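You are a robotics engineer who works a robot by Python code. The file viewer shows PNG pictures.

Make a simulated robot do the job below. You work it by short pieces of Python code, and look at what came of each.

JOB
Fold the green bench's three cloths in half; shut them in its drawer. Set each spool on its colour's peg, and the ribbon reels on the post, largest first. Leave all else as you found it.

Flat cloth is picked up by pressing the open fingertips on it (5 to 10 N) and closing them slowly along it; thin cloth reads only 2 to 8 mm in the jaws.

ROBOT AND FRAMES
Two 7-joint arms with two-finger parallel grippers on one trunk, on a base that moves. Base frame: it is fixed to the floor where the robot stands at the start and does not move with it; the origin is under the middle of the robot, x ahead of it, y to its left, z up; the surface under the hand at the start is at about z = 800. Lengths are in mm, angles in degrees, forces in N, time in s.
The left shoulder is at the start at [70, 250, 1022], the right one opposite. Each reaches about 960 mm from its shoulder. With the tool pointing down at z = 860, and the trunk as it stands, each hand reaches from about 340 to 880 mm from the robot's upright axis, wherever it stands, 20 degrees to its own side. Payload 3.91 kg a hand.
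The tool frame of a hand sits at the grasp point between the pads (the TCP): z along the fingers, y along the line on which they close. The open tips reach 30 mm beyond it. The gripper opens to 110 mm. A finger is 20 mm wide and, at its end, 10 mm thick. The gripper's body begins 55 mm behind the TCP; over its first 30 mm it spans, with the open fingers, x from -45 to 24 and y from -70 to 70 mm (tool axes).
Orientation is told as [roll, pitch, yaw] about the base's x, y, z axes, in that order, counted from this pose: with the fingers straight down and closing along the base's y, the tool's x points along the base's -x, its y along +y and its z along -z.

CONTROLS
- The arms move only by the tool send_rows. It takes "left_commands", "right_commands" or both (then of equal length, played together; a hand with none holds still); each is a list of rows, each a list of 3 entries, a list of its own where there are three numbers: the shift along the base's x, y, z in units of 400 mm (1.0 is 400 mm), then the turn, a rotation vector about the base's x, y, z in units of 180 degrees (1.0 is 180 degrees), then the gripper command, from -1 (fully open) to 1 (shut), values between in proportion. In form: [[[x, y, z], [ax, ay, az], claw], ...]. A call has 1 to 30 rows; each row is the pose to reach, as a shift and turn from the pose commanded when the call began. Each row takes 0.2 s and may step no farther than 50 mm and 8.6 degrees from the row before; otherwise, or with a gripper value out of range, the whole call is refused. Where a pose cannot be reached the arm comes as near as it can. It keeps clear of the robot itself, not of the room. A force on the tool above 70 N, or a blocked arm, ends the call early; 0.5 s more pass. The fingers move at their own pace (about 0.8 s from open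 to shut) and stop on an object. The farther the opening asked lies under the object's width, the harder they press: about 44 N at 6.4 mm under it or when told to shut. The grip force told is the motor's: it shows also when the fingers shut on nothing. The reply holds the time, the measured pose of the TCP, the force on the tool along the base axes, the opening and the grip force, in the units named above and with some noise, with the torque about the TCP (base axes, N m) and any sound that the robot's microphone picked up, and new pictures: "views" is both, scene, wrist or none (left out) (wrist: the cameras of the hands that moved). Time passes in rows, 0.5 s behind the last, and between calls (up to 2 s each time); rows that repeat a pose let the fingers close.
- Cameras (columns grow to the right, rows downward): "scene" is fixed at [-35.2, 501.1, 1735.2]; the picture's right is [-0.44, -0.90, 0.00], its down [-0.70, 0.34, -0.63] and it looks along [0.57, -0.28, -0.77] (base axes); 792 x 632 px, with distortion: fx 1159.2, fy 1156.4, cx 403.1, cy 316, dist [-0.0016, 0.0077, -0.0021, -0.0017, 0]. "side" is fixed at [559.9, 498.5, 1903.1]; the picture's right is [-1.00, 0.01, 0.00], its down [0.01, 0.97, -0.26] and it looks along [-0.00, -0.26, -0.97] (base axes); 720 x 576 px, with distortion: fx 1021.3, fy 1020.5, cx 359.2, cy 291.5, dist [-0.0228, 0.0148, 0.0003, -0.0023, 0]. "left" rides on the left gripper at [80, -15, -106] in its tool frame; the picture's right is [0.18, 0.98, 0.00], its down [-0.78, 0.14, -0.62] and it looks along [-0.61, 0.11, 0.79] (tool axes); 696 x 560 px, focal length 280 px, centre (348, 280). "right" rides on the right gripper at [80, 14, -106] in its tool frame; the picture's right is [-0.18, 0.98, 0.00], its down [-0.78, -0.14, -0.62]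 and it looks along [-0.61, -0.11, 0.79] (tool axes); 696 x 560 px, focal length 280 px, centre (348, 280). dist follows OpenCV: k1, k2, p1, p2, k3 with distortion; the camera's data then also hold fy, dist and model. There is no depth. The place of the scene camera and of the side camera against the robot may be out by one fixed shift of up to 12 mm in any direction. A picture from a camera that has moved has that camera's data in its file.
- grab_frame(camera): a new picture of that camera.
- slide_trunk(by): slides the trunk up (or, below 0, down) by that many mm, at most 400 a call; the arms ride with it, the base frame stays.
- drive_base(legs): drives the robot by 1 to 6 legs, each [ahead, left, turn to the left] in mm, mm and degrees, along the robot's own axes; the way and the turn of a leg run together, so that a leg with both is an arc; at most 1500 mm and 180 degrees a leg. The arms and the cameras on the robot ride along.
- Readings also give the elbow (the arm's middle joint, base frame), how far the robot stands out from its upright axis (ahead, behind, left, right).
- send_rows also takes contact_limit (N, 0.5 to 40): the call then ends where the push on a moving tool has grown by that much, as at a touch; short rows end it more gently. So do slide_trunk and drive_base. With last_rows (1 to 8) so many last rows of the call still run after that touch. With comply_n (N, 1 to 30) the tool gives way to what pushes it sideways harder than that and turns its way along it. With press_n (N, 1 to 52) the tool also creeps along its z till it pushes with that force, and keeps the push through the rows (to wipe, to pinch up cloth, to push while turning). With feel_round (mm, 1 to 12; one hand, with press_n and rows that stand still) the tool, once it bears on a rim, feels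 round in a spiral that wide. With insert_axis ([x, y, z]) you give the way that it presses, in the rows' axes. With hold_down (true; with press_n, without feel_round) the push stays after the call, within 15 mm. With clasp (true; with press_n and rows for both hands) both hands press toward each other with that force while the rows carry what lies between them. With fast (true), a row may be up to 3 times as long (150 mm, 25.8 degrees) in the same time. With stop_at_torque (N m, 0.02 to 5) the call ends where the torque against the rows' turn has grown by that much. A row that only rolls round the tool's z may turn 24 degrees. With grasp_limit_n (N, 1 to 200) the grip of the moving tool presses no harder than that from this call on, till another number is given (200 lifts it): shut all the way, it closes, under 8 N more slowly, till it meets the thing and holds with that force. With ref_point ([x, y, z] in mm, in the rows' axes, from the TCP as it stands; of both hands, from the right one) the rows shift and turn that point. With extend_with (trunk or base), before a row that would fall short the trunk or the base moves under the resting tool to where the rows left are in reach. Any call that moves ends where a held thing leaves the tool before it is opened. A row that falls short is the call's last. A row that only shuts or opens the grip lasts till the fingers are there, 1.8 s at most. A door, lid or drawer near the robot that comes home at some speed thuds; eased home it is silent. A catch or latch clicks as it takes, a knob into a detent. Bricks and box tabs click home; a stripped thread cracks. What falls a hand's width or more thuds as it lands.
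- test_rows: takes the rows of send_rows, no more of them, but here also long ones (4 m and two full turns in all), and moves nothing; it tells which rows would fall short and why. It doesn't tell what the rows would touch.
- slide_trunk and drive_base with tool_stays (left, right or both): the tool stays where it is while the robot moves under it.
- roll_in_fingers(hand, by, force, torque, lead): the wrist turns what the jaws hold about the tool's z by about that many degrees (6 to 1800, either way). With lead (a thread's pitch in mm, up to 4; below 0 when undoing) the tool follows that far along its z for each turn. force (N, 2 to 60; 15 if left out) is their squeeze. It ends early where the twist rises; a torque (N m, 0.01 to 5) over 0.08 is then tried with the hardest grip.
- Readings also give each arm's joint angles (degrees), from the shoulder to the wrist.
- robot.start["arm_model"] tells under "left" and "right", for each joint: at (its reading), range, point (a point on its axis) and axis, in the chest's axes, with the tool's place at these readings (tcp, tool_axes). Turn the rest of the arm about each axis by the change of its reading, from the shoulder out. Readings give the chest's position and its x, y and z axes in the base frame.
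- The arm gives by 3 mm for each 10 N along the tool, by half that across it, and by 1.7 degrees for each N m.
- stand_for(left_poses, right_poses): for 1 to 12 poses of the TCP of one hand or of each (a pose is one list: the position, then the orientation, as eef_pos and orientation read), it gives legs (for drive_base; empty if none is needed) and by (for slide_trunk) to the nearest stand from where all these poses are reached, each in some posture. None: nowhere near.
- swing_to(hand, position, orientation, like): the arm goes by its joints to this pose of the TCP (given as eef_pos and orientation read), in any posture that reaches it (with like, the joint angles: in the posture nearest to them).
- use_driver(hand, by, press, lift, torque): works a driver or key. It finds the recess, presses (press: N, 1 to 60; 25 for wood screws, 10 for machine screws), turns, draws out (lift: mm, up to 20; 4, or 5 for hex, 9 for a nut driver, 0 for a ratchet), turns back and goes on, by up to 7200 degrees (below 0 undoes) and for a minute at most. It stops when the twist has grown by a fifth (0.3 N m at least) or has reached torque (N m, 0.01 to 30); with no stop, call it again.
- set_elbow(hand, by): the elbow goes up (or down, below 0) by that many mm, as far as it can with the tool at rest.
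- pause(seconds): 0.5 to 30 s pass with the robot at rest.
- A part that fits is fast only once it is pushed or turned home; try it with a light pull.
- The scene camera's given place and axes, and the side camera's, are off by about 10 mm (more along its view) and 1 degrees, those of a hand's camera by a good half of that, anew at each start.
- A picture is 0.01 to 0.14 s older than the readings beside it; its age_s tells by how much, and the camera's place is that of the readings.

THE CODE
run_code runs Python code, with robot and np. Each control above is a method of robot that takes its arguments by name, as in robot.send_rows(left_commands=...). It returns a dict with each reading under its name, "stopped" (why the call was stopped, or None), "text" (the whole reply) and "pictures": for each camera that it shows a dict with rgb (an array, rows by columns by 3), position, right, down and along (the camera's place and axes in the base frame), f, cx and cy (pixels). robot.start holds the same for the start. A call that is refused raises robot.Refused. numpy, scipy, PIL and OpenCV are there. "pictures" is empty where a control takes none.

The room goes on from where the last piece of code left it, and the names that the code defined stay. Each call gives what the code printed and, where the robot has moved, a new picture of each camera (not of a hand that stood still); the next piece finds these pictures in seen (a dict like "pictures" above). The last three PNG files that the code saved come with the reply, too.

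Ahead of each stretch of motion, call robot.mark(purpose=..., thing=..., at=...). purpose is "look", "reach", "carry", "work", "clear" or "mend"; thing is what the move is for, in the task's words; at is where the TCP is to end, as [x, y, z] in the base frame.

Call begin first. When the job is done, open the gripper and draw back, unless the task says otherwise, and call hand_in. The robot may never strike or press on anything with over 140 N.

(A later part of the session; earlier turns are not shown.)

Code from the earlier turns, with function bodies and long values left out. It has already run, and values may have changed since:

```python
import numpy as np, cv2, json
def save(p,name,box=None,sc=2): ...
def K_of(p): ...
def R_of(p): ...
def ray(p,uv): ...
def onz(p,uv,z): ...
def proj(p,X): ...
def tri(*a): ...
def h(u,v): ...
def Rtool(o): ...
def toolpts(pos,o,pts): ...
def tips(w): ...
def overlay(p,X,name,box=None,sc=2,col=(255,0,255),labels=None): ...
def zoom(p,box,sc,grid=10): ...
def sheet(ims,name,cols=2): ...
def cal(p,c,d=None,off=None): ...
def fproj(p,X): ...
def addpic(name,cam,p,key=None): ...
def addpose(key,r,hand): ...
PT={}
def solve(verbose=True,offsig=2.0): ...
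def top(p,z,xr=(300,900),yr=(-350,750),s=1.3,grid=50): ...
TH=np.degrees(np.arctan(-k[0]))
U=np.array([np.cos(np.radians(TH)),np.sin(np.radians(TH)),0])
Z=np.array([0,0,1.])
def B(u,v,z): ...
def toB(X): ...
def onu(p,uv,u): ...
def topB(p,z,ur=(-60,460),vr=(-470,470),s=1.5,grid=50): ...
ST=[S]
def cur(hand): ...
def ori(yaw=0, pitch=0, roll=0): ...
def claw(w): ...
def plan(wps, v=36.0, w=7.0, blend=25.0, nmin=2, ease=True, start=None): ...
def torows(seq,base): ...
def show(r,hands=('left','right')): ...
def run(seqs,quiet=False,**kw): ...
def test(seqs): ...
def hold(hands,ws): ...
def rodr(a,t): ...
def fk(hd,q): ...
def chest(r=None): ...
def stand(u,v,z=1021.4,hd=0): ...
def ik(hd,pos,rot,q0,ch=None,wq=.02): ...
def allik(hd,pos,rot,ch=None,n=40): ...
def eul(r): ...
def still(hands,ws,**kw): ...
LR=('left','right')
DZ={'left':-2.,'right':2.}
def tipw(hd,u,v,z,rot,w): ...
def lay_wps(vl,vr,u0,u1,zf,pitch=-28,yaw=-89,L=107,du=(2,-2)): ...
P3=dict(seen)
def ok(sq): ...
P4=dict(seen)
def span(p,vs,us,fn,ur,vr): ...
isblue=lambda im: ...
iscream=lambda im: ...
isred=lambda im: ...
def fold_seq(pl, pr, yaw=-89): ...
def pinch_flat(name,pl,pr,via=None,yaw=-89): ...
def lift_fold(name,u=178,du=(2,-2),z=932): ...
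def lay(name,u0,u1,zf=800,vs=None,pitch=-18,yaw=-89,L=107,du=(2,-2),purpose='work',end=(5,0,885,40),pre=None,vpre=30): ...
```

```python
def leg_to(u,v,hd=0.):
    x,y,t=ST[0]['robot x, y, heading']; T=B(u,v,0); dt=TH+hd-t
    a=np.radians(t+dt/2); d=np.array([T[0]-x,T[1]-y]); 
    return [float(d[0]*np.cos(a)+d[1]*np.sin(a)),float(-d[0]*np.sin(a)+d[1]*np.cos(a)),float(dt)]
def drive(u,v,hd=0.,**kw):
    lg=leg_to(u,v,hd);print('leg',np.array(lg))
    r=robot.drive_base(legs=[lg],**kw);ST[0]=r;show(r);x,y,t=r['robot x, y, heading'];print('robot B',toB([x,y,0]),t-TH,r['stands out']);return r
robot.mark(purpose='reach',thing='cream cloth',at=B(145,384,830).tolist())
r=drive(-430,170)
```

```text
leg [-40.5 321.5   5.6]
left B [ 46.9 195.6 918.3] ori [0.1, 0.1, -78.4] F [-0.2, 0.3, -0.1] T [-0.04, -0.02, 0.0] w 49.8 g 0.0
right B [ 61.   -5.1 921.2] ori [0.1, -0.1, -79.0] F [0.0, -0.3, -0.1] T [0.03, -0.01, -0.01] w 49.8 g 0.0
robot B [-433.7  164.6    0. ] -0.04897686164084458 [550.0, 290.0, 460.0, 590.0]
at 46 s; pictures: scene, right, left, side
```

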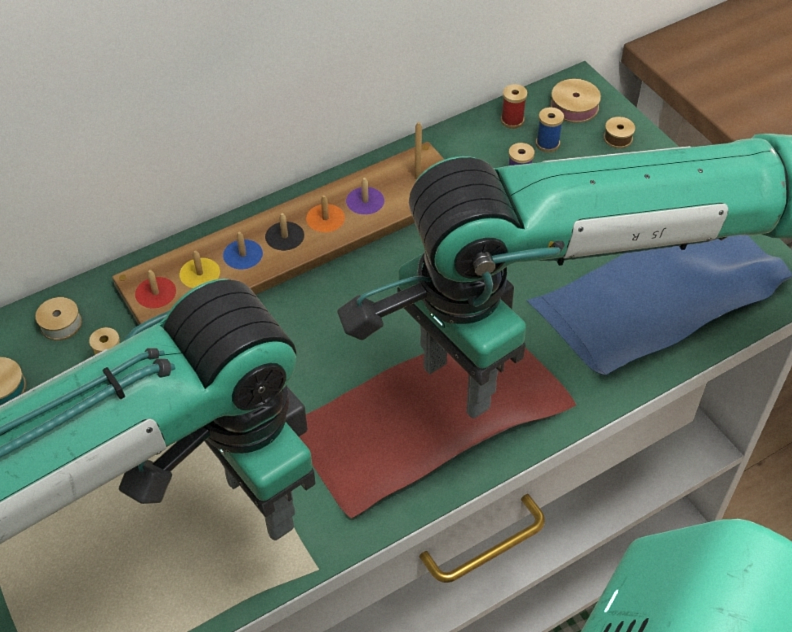

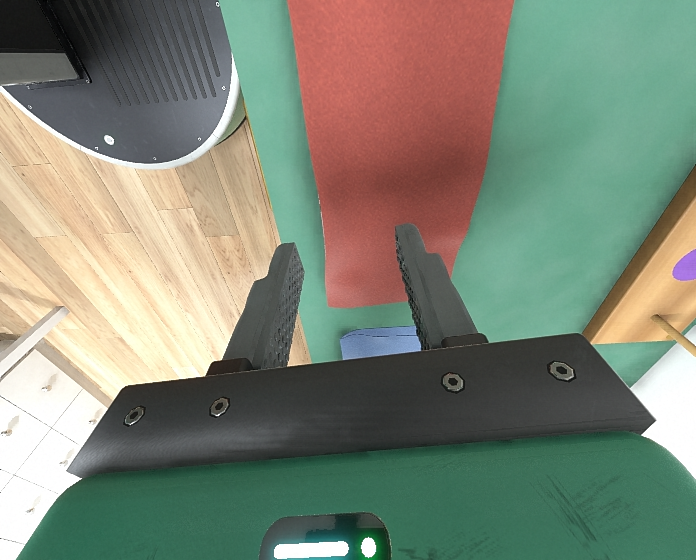

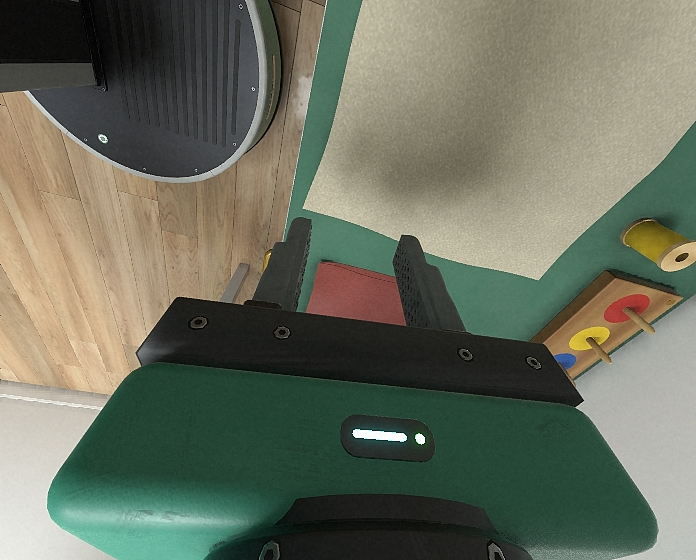

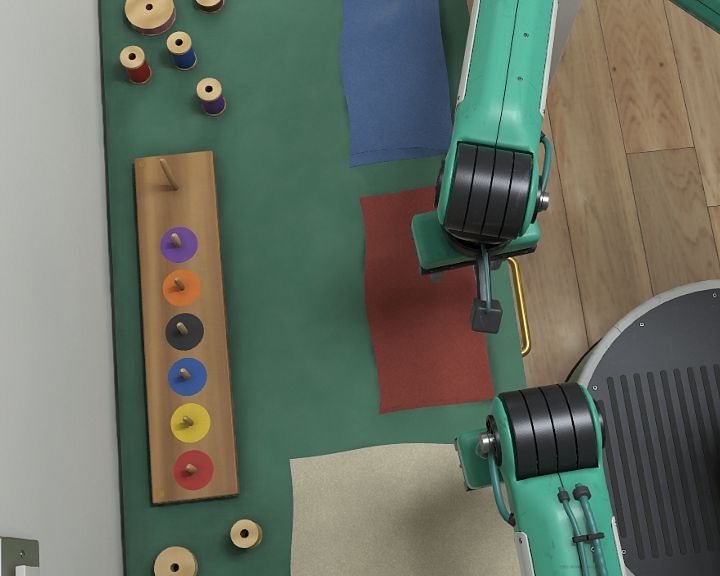

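```python
P7=dict(seen); r7=ST[0]
c=cal(seen['left'],'left');a=toB(onz(c,(303,208),802));b=toB(onz(c,(539,280),802));print(a,b,toB(PT['creamNR']),toB(PT['creamFR']))
err=((a-toB(PT['creamNR']))+(b-toB(PT['creamFR'])))/2;print(err)
def lift_fold(name,u=178,du=(2,-2),z=932,slack=1.2):
    w_={}
    for hd,d,s_ in zip(LR,du,(-1,1)):
        b=toB(cur(hd)[0]); w_[hd]=[(B(b[0],b[1]+s_*slack,b[2]+70),None,0),(B(u+d,b[1]+s_*slack,z+30+3.5+DZ[hd]),None,0)]
    robot.mark(purpose='work',thing=name,at=w_['left'][-1][0].tolist())
    return run(plan(w_,v=22,blend=40))
if np.abs(err).max()<5 and ok(fold_seq((146,383),(140,182))):
    if pinch_flat('cream cloth',(146,383),(140,182)): lift_fold('cream cloth')
```

```text
[ 13.8 168.  802. ] [261.5 160.2 802. ] [ 12.2 166.3 801.6] [262.8 158.8 801.7]
[0.2 1.5 0.4]
every row is in reach
every row is in reach
left B [145.6 384.3 835.8] ori [0.1, -0.1, -83.7] F [-0.2, 0.4, 0.0] T [-0.05, -0.02, 0.01] w 49.8 g 0.0
right B [139.6 182.3 839.8] ori [0.0, 0.0, -83.6] F [-0.1, -0.2, 0.0] T [0.03, -0.01, -0.01] w 49.8 g 0.0
left B [145.7 384.5 829.9] ori [0.1, 0.1, -83.7] F [-1.5, 1.2, 6.5] T [0.04, 0.02, 0.02] w 49.8 g 0.1
right B [140.1 182.6 834.5] ori [0.4, -0.1, -83.7] F [0.5, -1.6, 8.5] T [-0.06, -0.1, -0.03] w 49.8 g 0.1
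left B [145.  383.5 829.9] ori [0.2, -0.2, -84.0] F [-1.5, -1.0, 5.2] T [-0.03, 0.08, 0.0] w 2.0 g 32.4
right B [138.9 183.2 834.3] ori [-0.1, -0.2, -83.7] F [-3.6, -0.2, 8.3] T [0.04, 0.05, -0.03] w 2.0 g 43.9
left B [181.  383.1 960.3] ori [0.1, -0.3, -83.8] F [-0.3, 0.3, -0.3] T [-0.04, -0.05, 0.0] w 2.0 g 32.1
right B [177.4 184.1 964.4] ori [-0.1, -0.4, -83.8] F [0.1, -0.3, 0.0] T [0.05, -0.01, -0.01] w 2.0 g 43.9
at 57 s; pictures: scene, right, left, side
```

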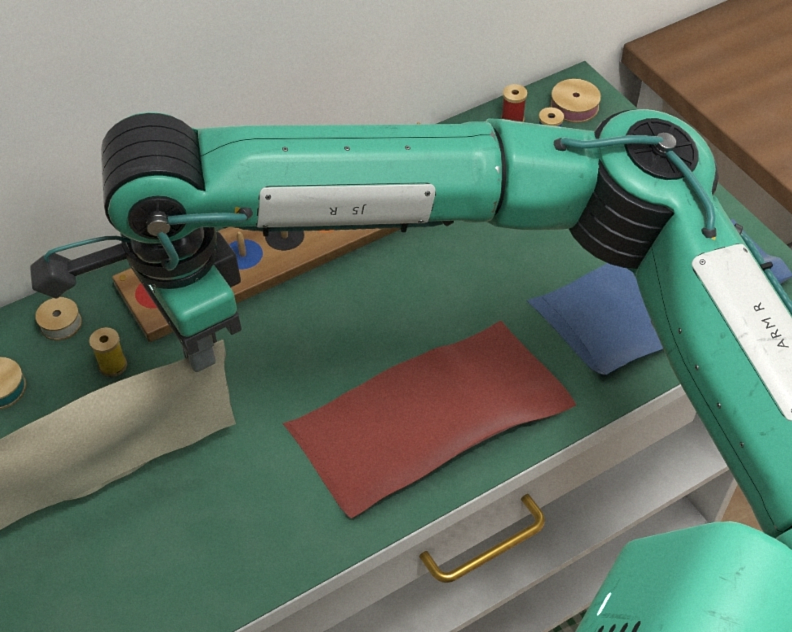

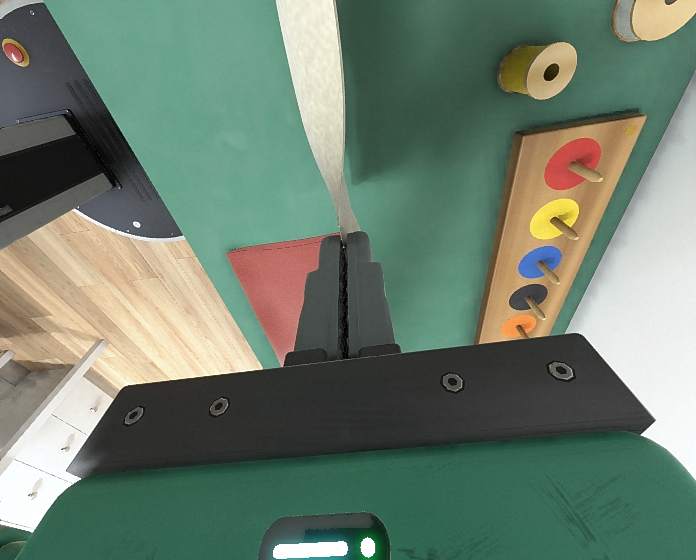

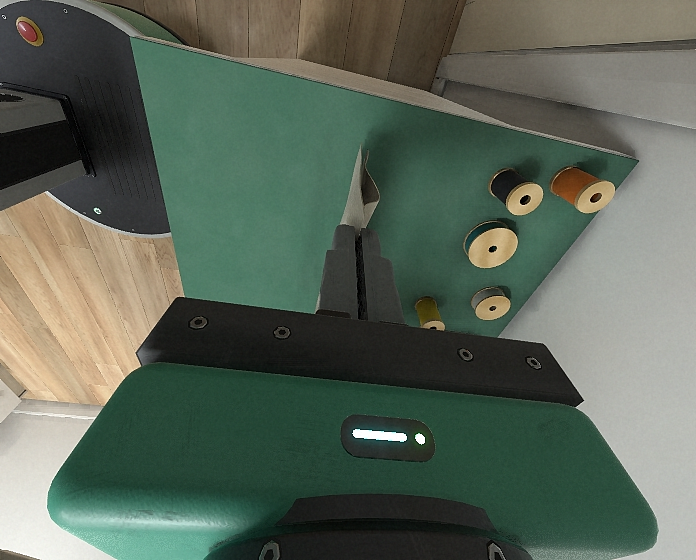

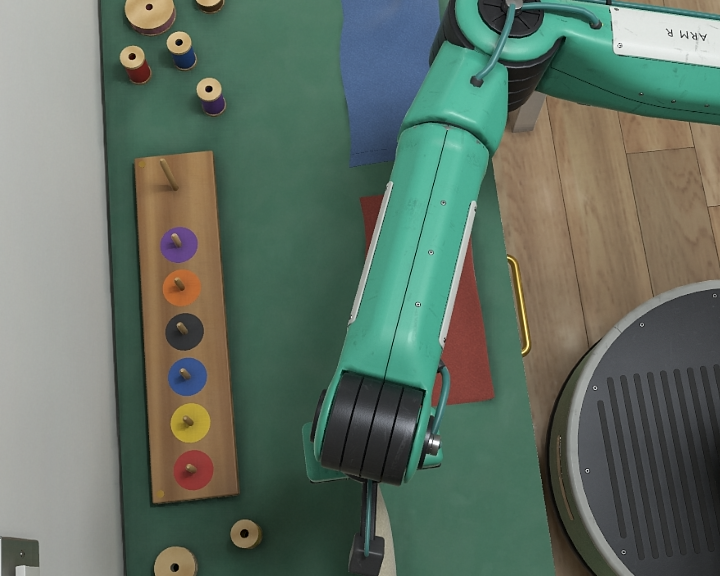

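```python
P8=dict(seen); r8=ST[0]
lay('cream cloth',170,52,end=(-15,-25,885,44))
```

```text
every row is in reach
left B [ 44.7 383.  834.4] ori [17.8, 0.0, -83.8] F [0.0, 0.4, -0.1] T [-0.04, 0.01, -0.01] w 2.0 g 32.6
right B [ 39.7 184.  837.9] ori [18.2, -0.1, -83.8] F [0.1, -0.1, 0.1] T [0.02, 0.04, 0.0] w 2.0 g 43.8
every row is in reach
left B [ 38.9 358.  913.2] ori [0.3, -0.3, -84.1] F [-0.2, 0.4, -0.4] T [-0.04, -0.02, 0.0] w 43.9 g 0.1
right B [ 35.7 159.2 917.6] ori [-0.2, -0.1, -83.7] F [0.2, -0.2, 0.0] T [0.03, 0.02, -0.01] w 43.6 g 0.1
at 63 s; pictures: scene, right, left, side
```

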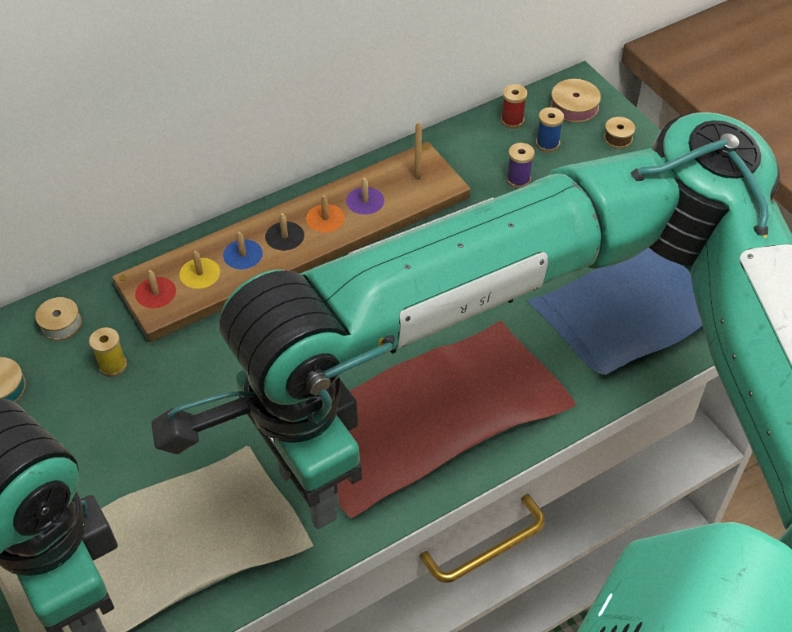

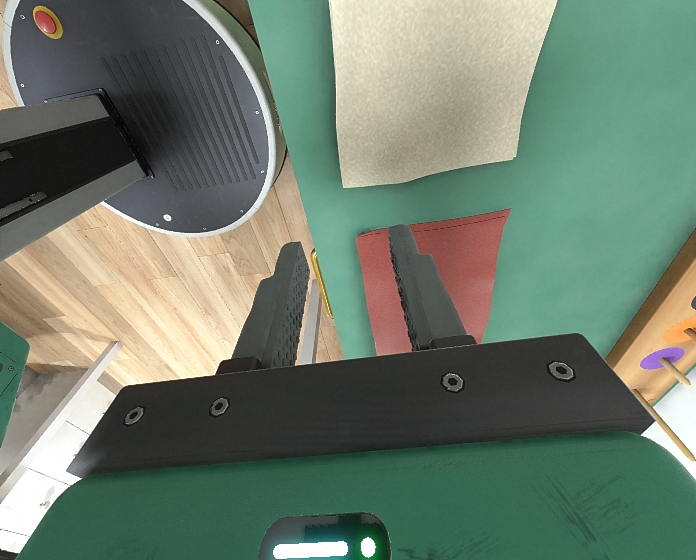

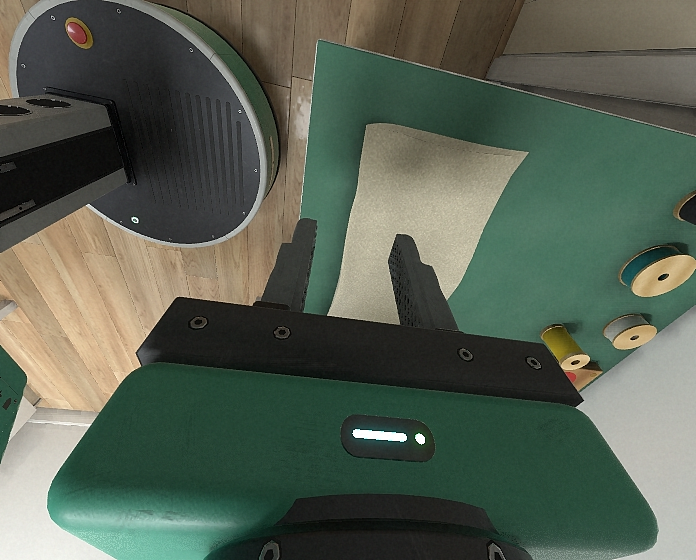

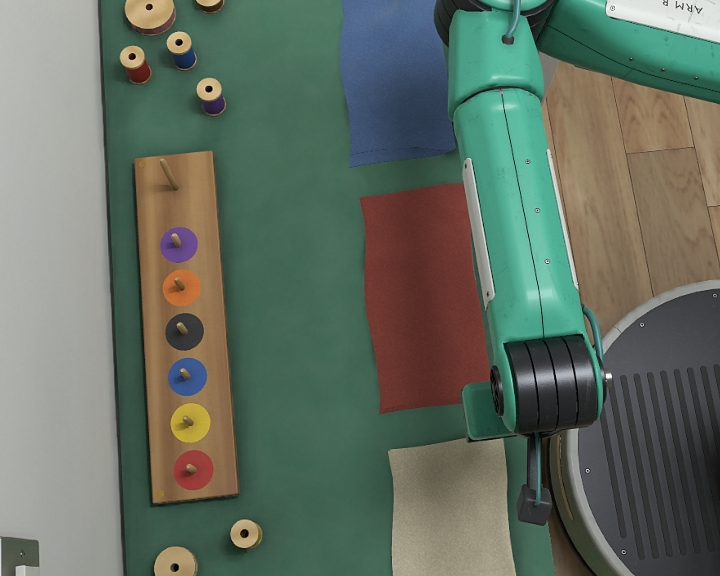

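```python
P9=dict(seen); r9=ST[0]
ims=[]
for P,c in ((P3,'left'),(P3,'right'),(P4,'left'),(P9,'left'),(P4,'right'),(P9,'right')):
    im=topB(cal(P[c],c),0,(-1300,200),(-1000,900),.27,200)
    cv2.circle(im,(int((900-0)*.27),int((200+620)*.27)),int(290*.27),(255,0,0),1);ims.append(im)
sheet(ims,'a.png',3)
for ub in (-600,-620):
  ch=stand(ub,0);print('stand',ub)
  for hd,pts_ in (('left',[(40,-190,830,0),(40,-190,970,0),(40,385,830,0),(-255,100,720,-10),(-255,230,720,-10),(-120,-30,720,-10)]),('right',[(40,182,830,0),(40,182,970,0),(40,-395,830,0),(-255,-100,720,-10),(-32,0,733,-35),(-337,0,736,0)])):
    for u,v,z,p in pts_:
        q,e,pts=ik(hd,B(u,v,z),ori(-90,p),np.array(ST[0][hd+'_joint angles']),ch);print(hd,(u,v,z,p),q,round(e,1),toB(pts[3]))
```

```text
stand -600
left (40, -190, 830, 0) [ 91.  -14.9 -92.8  47.1  93.  -88.4 -28.1] 0.0 [-152.   126.8 1029. ]
left (40, -190, 970, 0) [102.3 -16.9 -87.5  41.2  98.8 -98.1 -31.1] 0.0 [-165.7  113.3 1104.6]
left (40, 385, 830, 0) [ 91.2  54.5 -92.4  86.3  91.  -88.7 -58.2] 0.0 [-285.1  562.7 1028. ]
left (-255, 100, 720, -10) [  75.    34.7 -100.1  138.8   58.5  -89.9   16. ] 0.0 [-205.6  460.4  932.7]
left (-255, 230, 720, -10) [  77.    61.5 -103.1  144.    57.3  -80.4   -3.4] 4.0 [-331.6  590.8  972.3]
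left (-120, -30, 720, -10) [ 81.2  15.5 -98.6 108.   68.6 -83.    5.2] 0.0 [-147.6  336.5  961.3]
right (40, 182, 830, 0) [ 90.3 -13.9 -91.5  48.4 -88.6  89.2 -27.8] 0.0 [-150.  -136.1 1024.8]
right (40, 182, 970, 0) [101.4 -16.  -85.6  42.6 -83.2  99.  -30.5] 0.0 [-162.5 -122.4 1099.7]
right (40, -395, 830, 0) [ 89.8  55.  -90.3  85.9 -90.   89.8 -59.1] 0.0 [-287.8 -567.6 1021.2]
right (-255, -100, 720, -10) [  77.2   33.9 -102.1  138.7 -120.8   88.5   17.2] 0.0 [-199.7 -458.1  942.6]
right (-32, 0, 733, -35) [  84.3   18.4 -104.6  108.2 -135.9   79.8    9.3] 0.0 [-150.1 -359.1  979.5]
right (-337, 0, 736, 0) [  76.8   12.7  -99.6  134.9 -107.7   90.3   33.3] 0.0 [-149.7 -319.7  929.8]
stand -620
left (40, -190, 830, 0) [ 90.8 -17.5 -92.9  39.7  93.1 -88.6 -32.9] 0.0 [-177.9  109.6 1027.7]
left (40, -190, 970, 0) [102.2 -20.2 -88.   32.4  98.3 -98.5 -36.6] 0.1 [-193.8   91.7 1102.2]
left (40, 385, 830, 0) [ 91.1  51.9 -92.4  81.7  91.1 -88.7 -60.3] 0.0 [-291.1  551.1 1028. ]
left (-255, 100, 720, -10) [ 76.1  35.3 -99.7 136.2  59.7 -88.3  13. ] 0.0 [-226.1  463.9  939.5]
left (-255, 230, 720, -10) [  76.9   61.1 -101.6  141.9   57.8  -80.    -5.2] 0.0 [-349.5  589.6  972. ]
left (-120, -30, 720, -10) [ 81.7  15.4 -98.6 104.9  69.5 -81.9   2.3] 0.0 [-166.9  335.8  964.4]
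right (40, 182, 830, 0) [ 90.2 -16.4 -91.6  41.2 -88.5  89.3 -32.4] 0.0 [-175.4 -119.5 1024.2]
right (40, 182, 970, 0) [101.6 -19.1 -86.2  34.1 -83.7  99.2 -35.9] 0.0 [-190.1 -101.9 1098.8]
right (40, -395, 830, 0) [ 89.9  52.4 -90.3  81.3 -90.   89.8 -61.1] 0.0 [-293.6 -556.1 1021.4]
right (-255, -100, 720, -10) [  78.1   34.6 -101.6  136.  -119.6   87.    14.1] 0.0 [-220.9 -462.1  948.3]
right (-32, 0, 733, -35) [  84.5   18.2 -104.4  105.  -135.1   77.8    7. ] 0.0 [-169.5 -357.7  981.1]
right (-337, 0, 736, 0) [  77.7   14.3  -99.2  132.9 -106.8   89.3   29.7] 0.0 [-170.4 -330.8  936.2]
at 63 s; pictures: a.png
```

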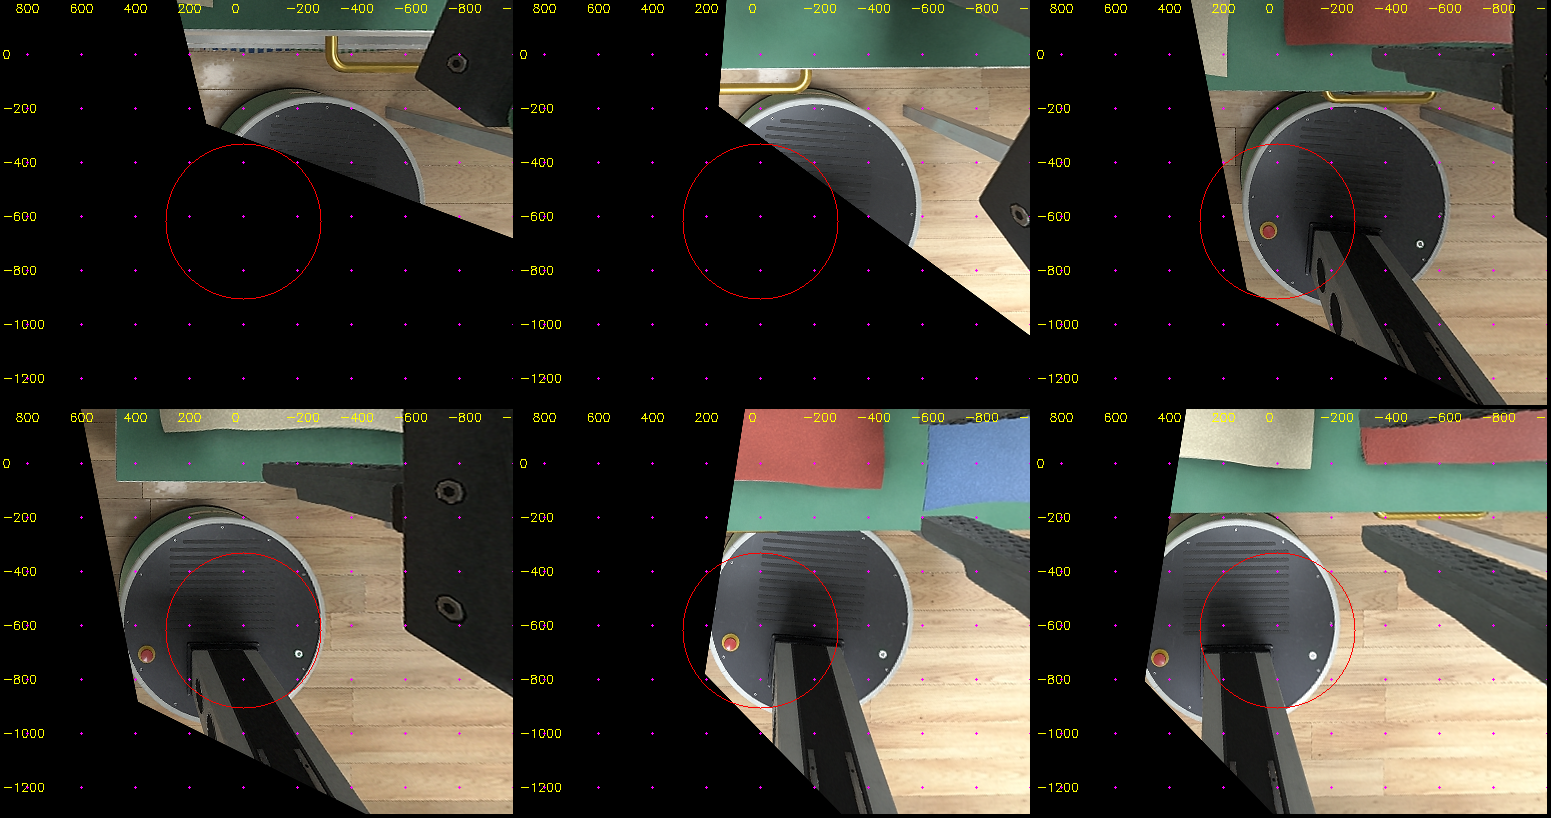

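```python
bar=B(-23.5,0,720.6); rh=ori(-90,-35); za=rh.apply([0,0,-1.])
robot.mark(purpose='reach',thing='drawer handle',at=(bar-15*za).tolist())
r=drive(-605,0)
sq=plan({'right':[(bar-70*za+2*Z,rh,26)]},v=36)
if ok(sq): r=run(sq)
```

```text
leg [-171.2 -164.6    0. ]
left B [-132.4  192.   913.4] ori [0.4, -0.3, -83.9] F [-0.2, 0.1, -0.1] T [-0.01, -0.02, 0.01] w 43.9 g 0.0
right B [-134.7   -6.2  917.7] ori [-0.1, -0.1, -83.5] F [-0.1, -0.1, -0.1] T [0.01, -0.01, 0.0] w 43.6 g 0.1
robot B [-603.     1.2    0. ] 0.05102313835915595 [530.0, 290.0, 610.0, 440.0]
every row is in reach
right B [-63.2   0.4 779.7] ori [34.9, -0.1, -84.7] F [0.0, -0.2, -0.2] T [0.03, -0.02, 0.01] w 27.7 g 0.1
at 67 s; pictures: scene, right, left, side
```

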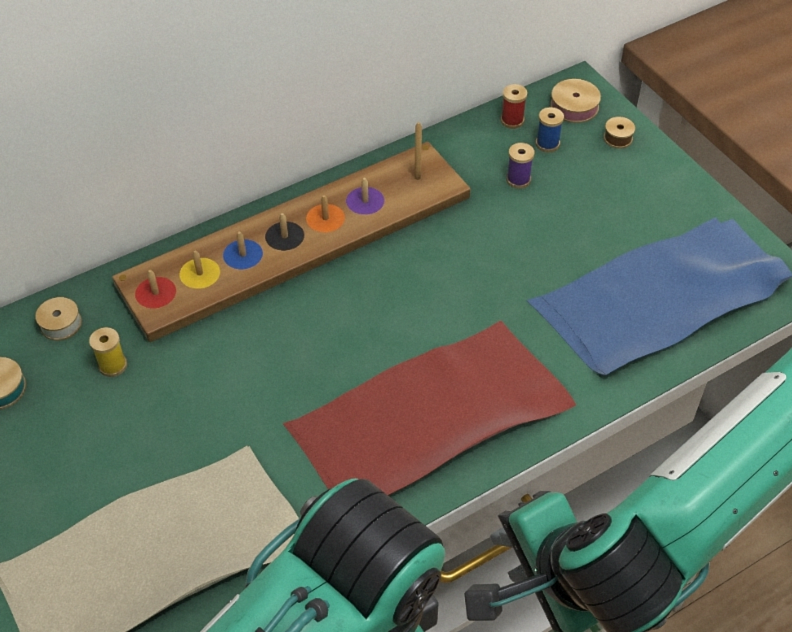

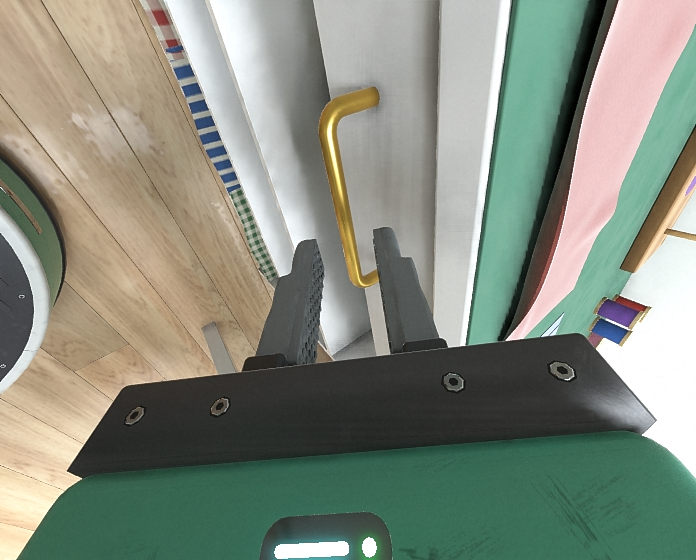

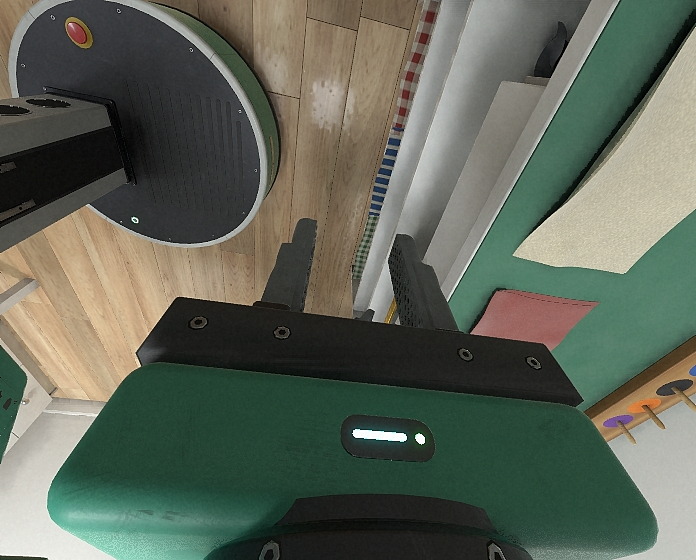

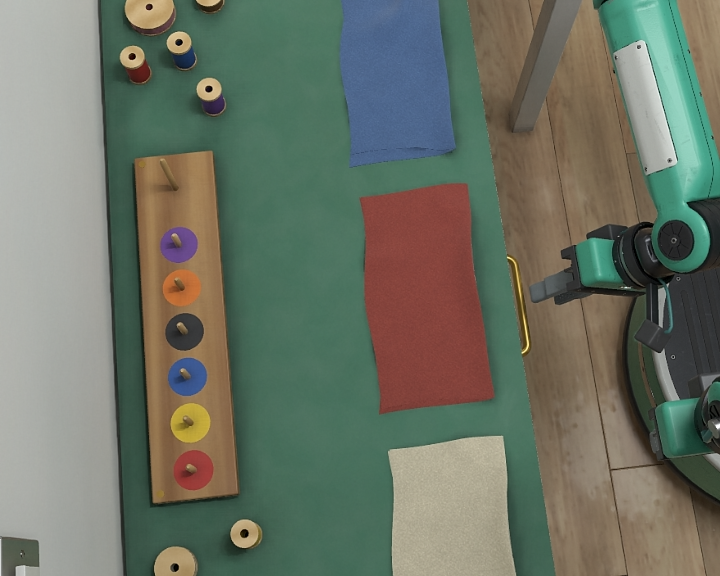

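```python
P10=dict(seen); r10=ST[0]
c=cal(seen['right'],'right',off=np.array([0,1,-2.]))
X=[B(-23.5,v,720.6) for v in (-45,-20,0,20,45)]+[B(9,59.4,720.6),B(-10,59.4,720.6),B(-10,-59.4,720.6),B(0,0,800),B(0,80,800),B(0,80,775),B(9,80,675)]
overlay(c,X,'a.png',(250,40,530,320),4)
sheet([topB(cal(seen[k],k),805,(-10,200),(-450,450),1.7,25) for k in ('scene','side','left')],'b.png',1)
```

```text
at 67 s; pictures: a.png, b.png
```

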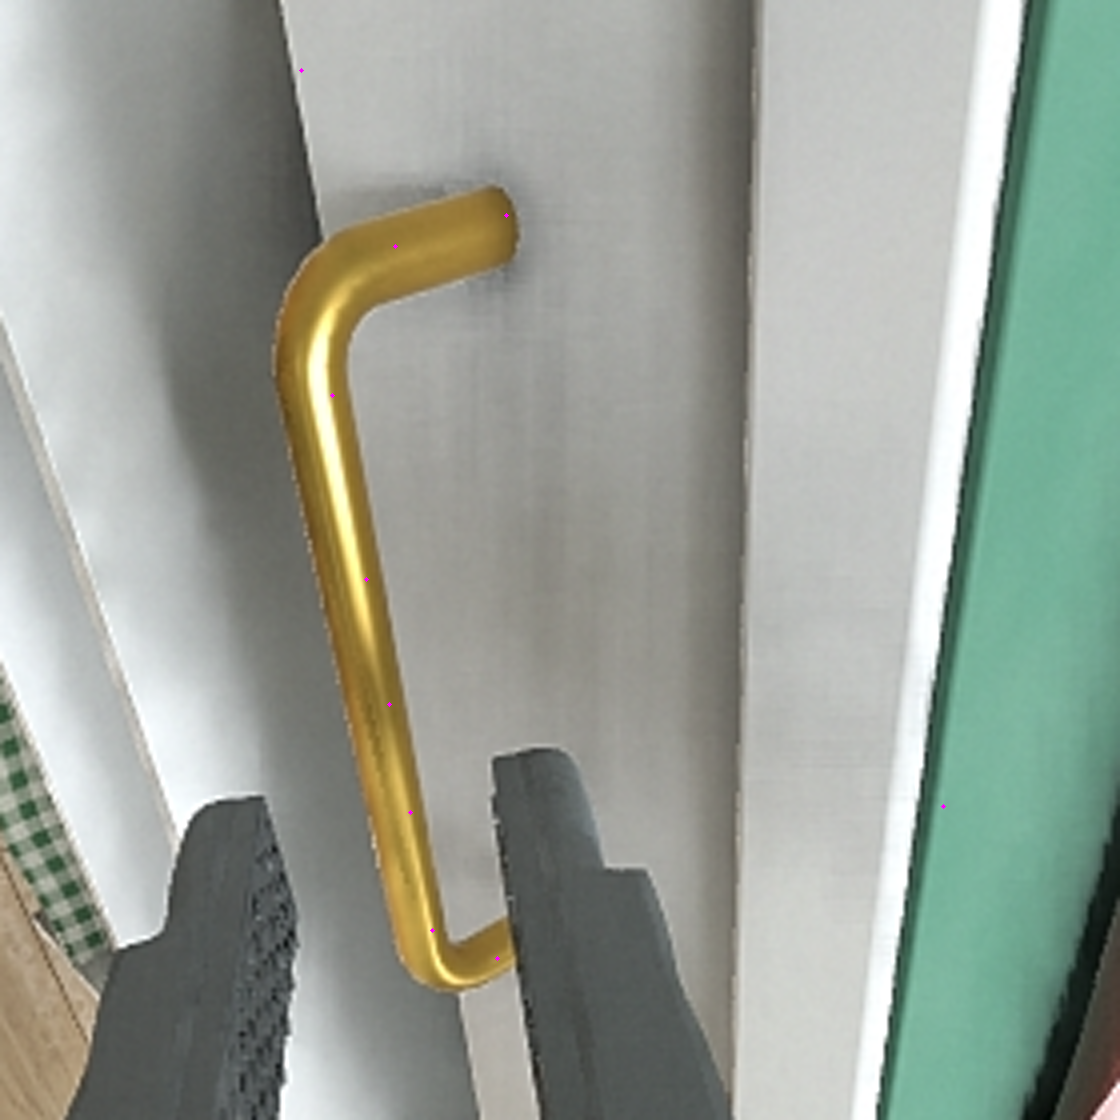

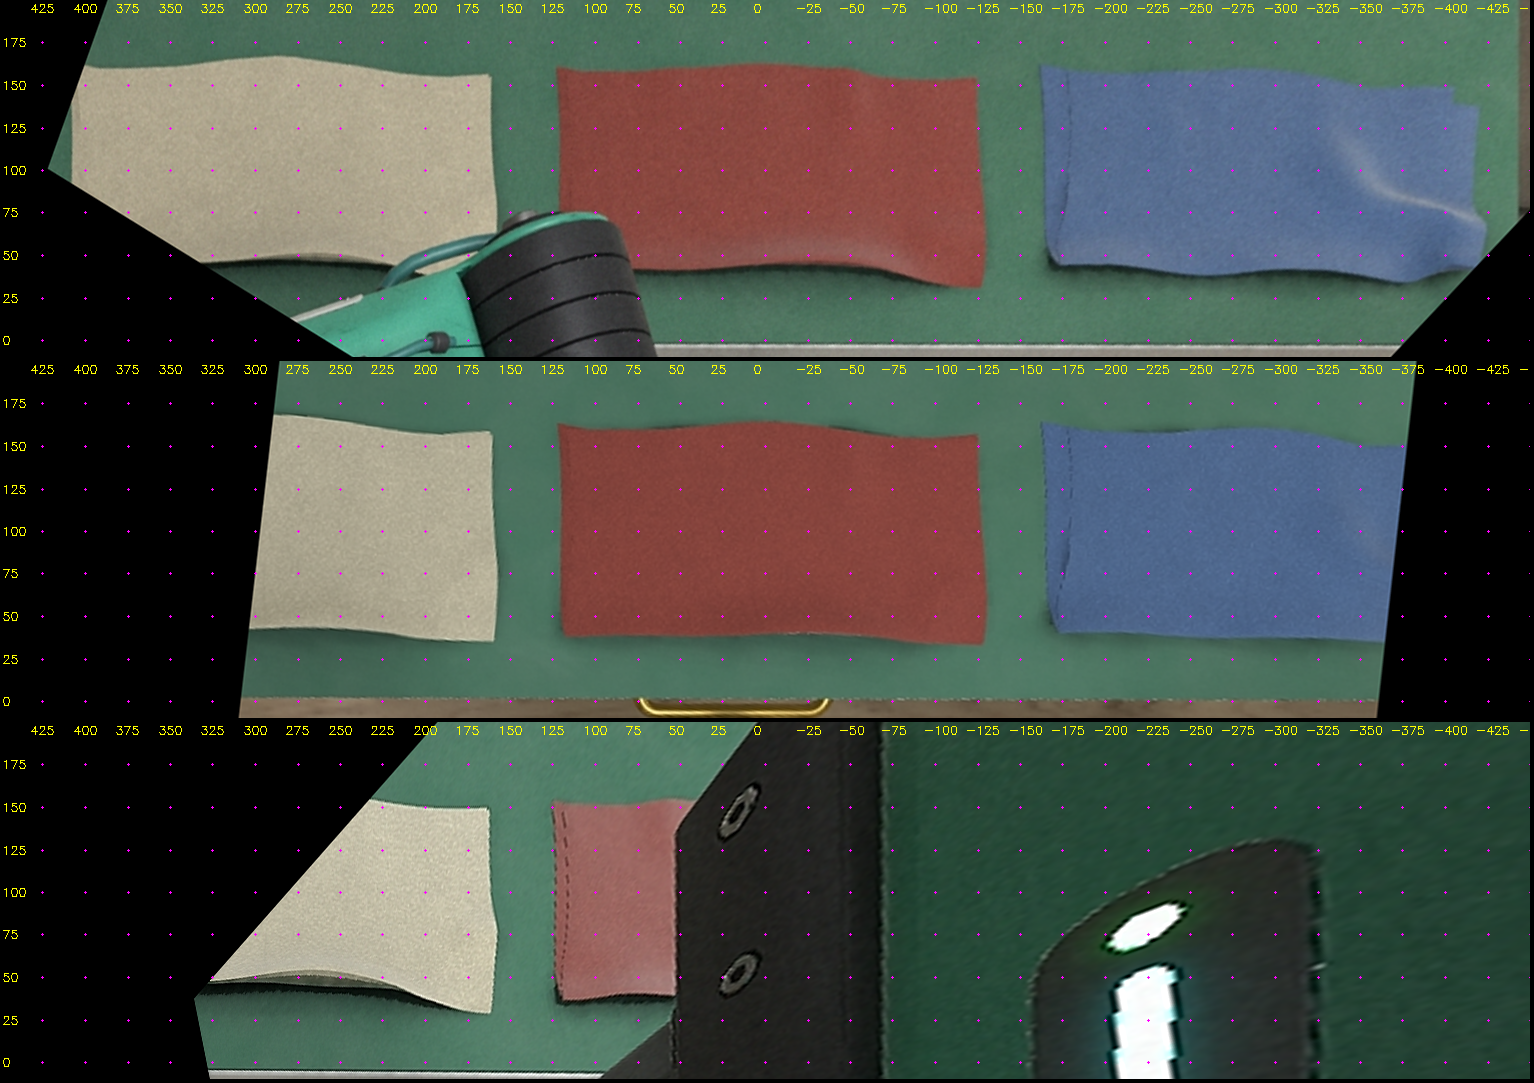

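```python
ya=rh.apply([0,1.,0]);print(ya@U,ya[2])
barT=bar+2*Z-2*ya
sq=plan({'right':[(barT-14*za,rh,25)]},v=18)
r=run(sq)
if not r['stopped'] and np.linalg.norm(r['right_ft_force'])<4:
    r=still(['right'],[13])
    robot.mark(purpose='work',thing='drawer',at=(barT-14*za-290*U).tolist())
    r=run(plan({'right':[(barT-14*za-25*U,rh,13)]},v=6,ease=False),contact_limit=30)
```

```text
0.8191520442889918 0.573576436351046
right B [-33.6  -0.3 732.6] ori [34.9, 0.2, -85.2] F [0.3, 0.0, -0.2] T [0.01, 0.01, -0.01] w 24.8 g 0.0
right B [-33.3  -0.5 732.7] ori [34.9, 0.1, -85.2] F [0.0, -0.1, -0.1] T [0.02, -0.01, 0.0] w 12.5 g 0.0
right B [-56.7   0.4 734.1] ori [35.4, 0.1, -84.6] F [3.8, 0.1, 1.2] T [0.0, -0.09, 0.02] w 13.2 g 2.0
at 70 s; pictures: scene, right, side
```

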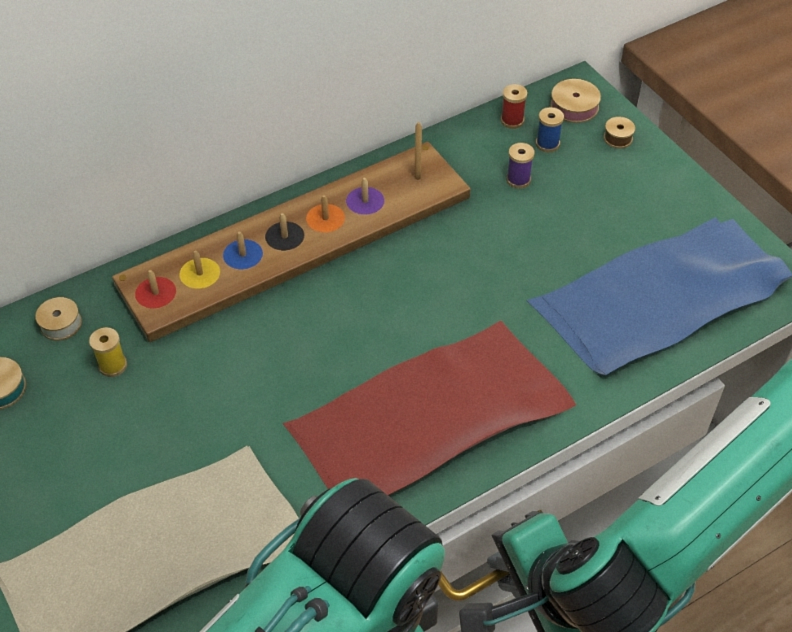

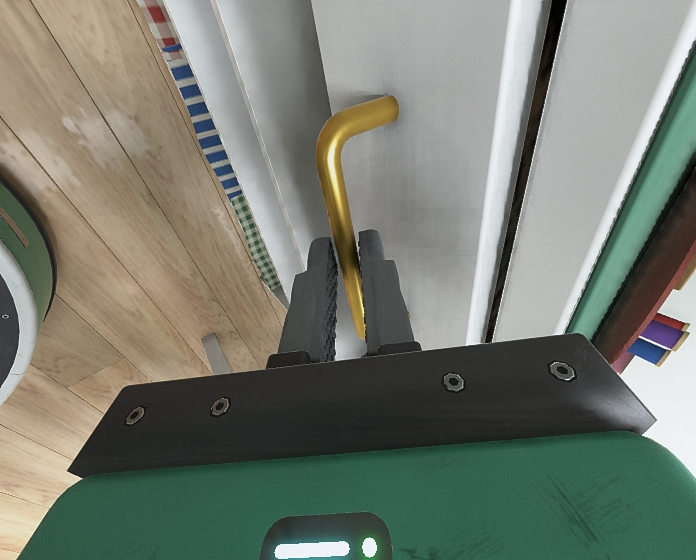

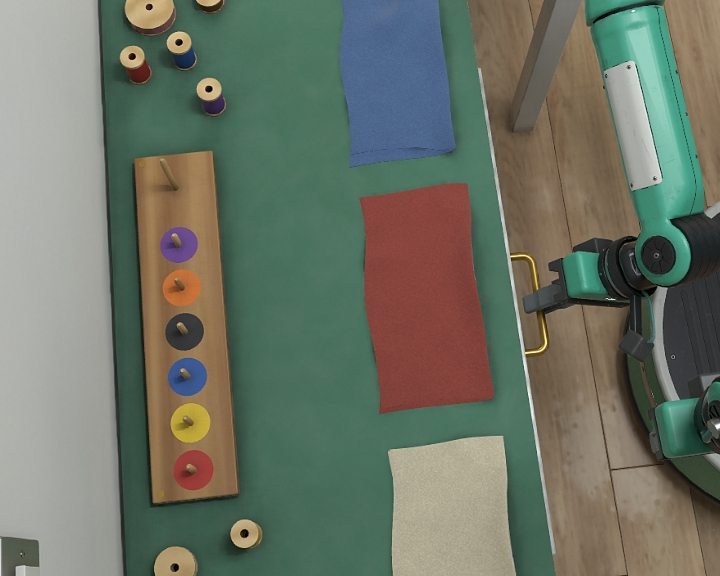

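```python
def hpose(d,pitch):
    rr=ori(-90,pitch); return (barT-d*U-14*rr.apply([0,0,-1.])+0.8*Z,rr,13)
sq=plan({'right':[hpose(100,-22),hpose(180,-8)]},v=16)
if ok(sq):
    r=run(sq,views='both'); Pm=r['pictures']
    save(Pm['side'] if 'side' in Pm else Pm['scene'],'a.png',sc=1.5)
```

```text
every row is in reach
right B [-207.2   -0.2  736.1] ori [8.3, -0.2, -84.7] F [4.0, -0.2, 1.3] T [0.02, -0.07, 0.03] w 13.2 g 1.7
at 73 s; pictures: scene, right, side, a.png
```

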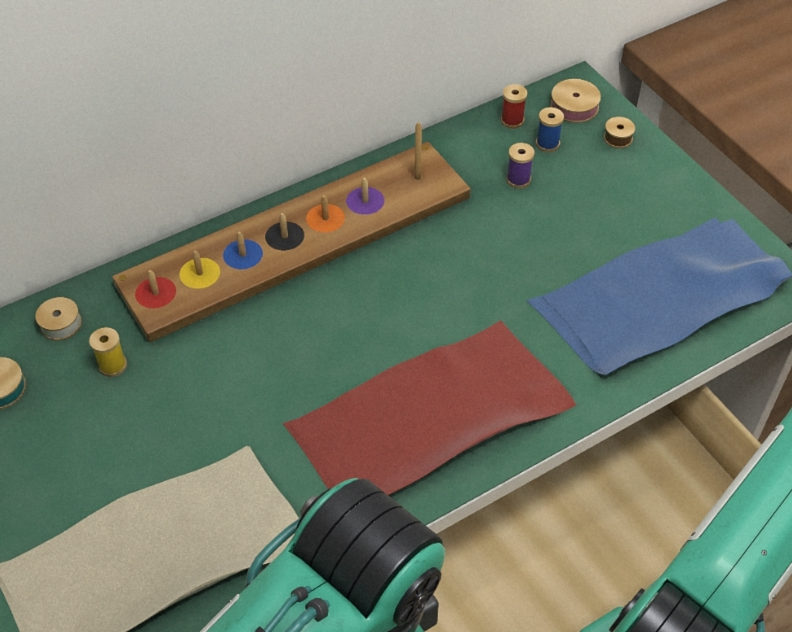

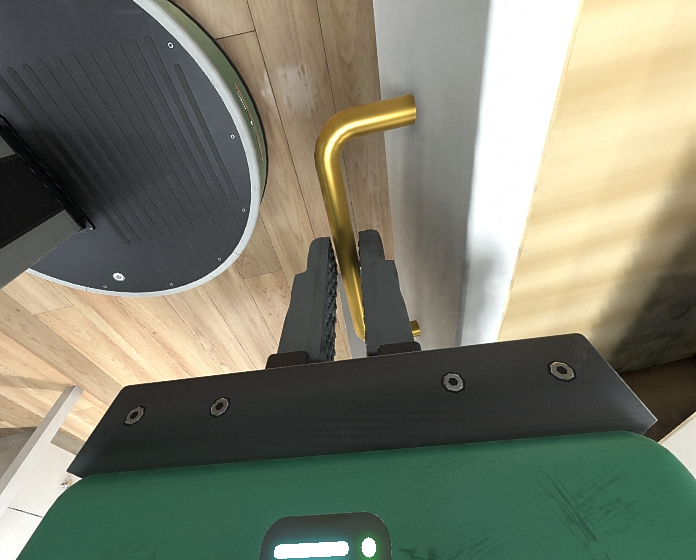

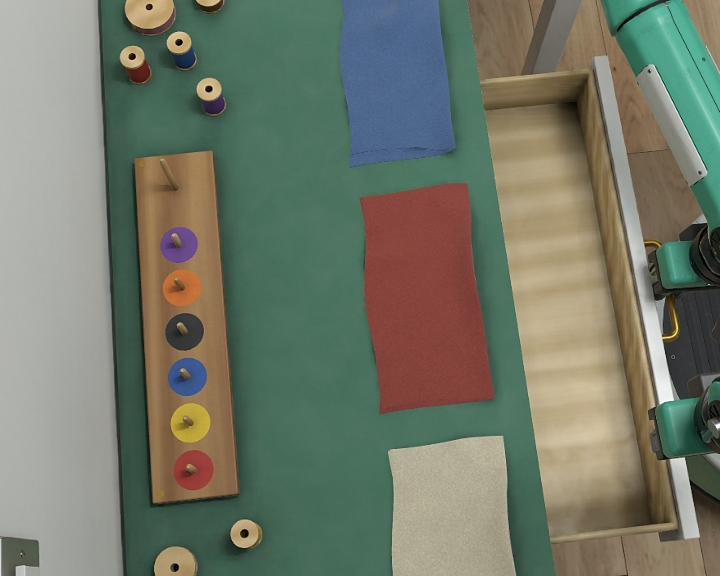

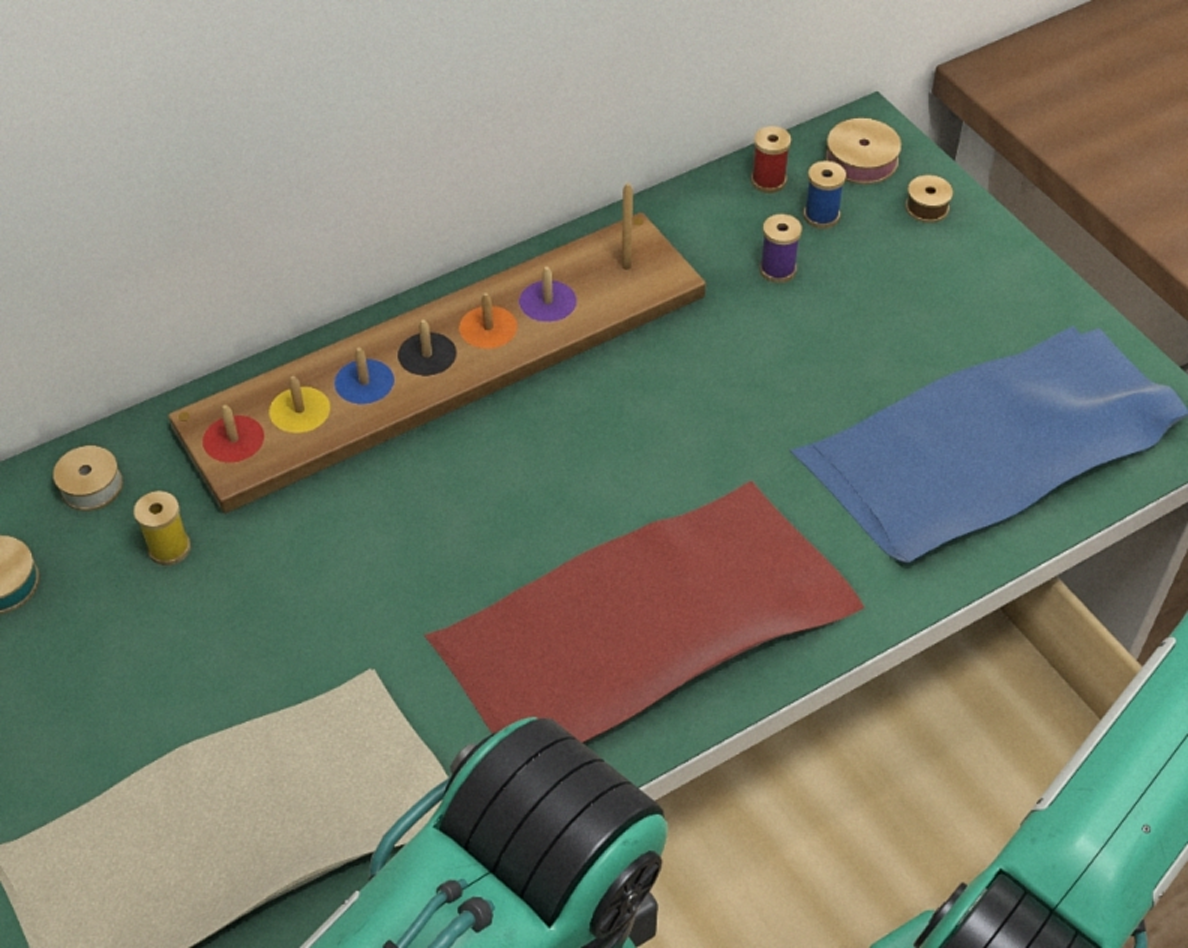

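```python
sq=plan({'right':[hpose(335,-3)]},v=8,ease=False)
if ok(sq): r=run(sq,contact_limit=9)
```

```text
every row is in reach
right B [-296.1   -0.   735.7] ori [5.0, 0.1, -84.9] F [3.2, 0.0, 0.4] T [0.02, -0.06, 0.02] w 12.9 g 1.4
STOPPED stopped in row 13 (right hand): the force on the tool changed by as much as was asked; the commanded pose now lies on the row's line, as far along as the tool got
at 77 s; pictures: scene, right, side
```

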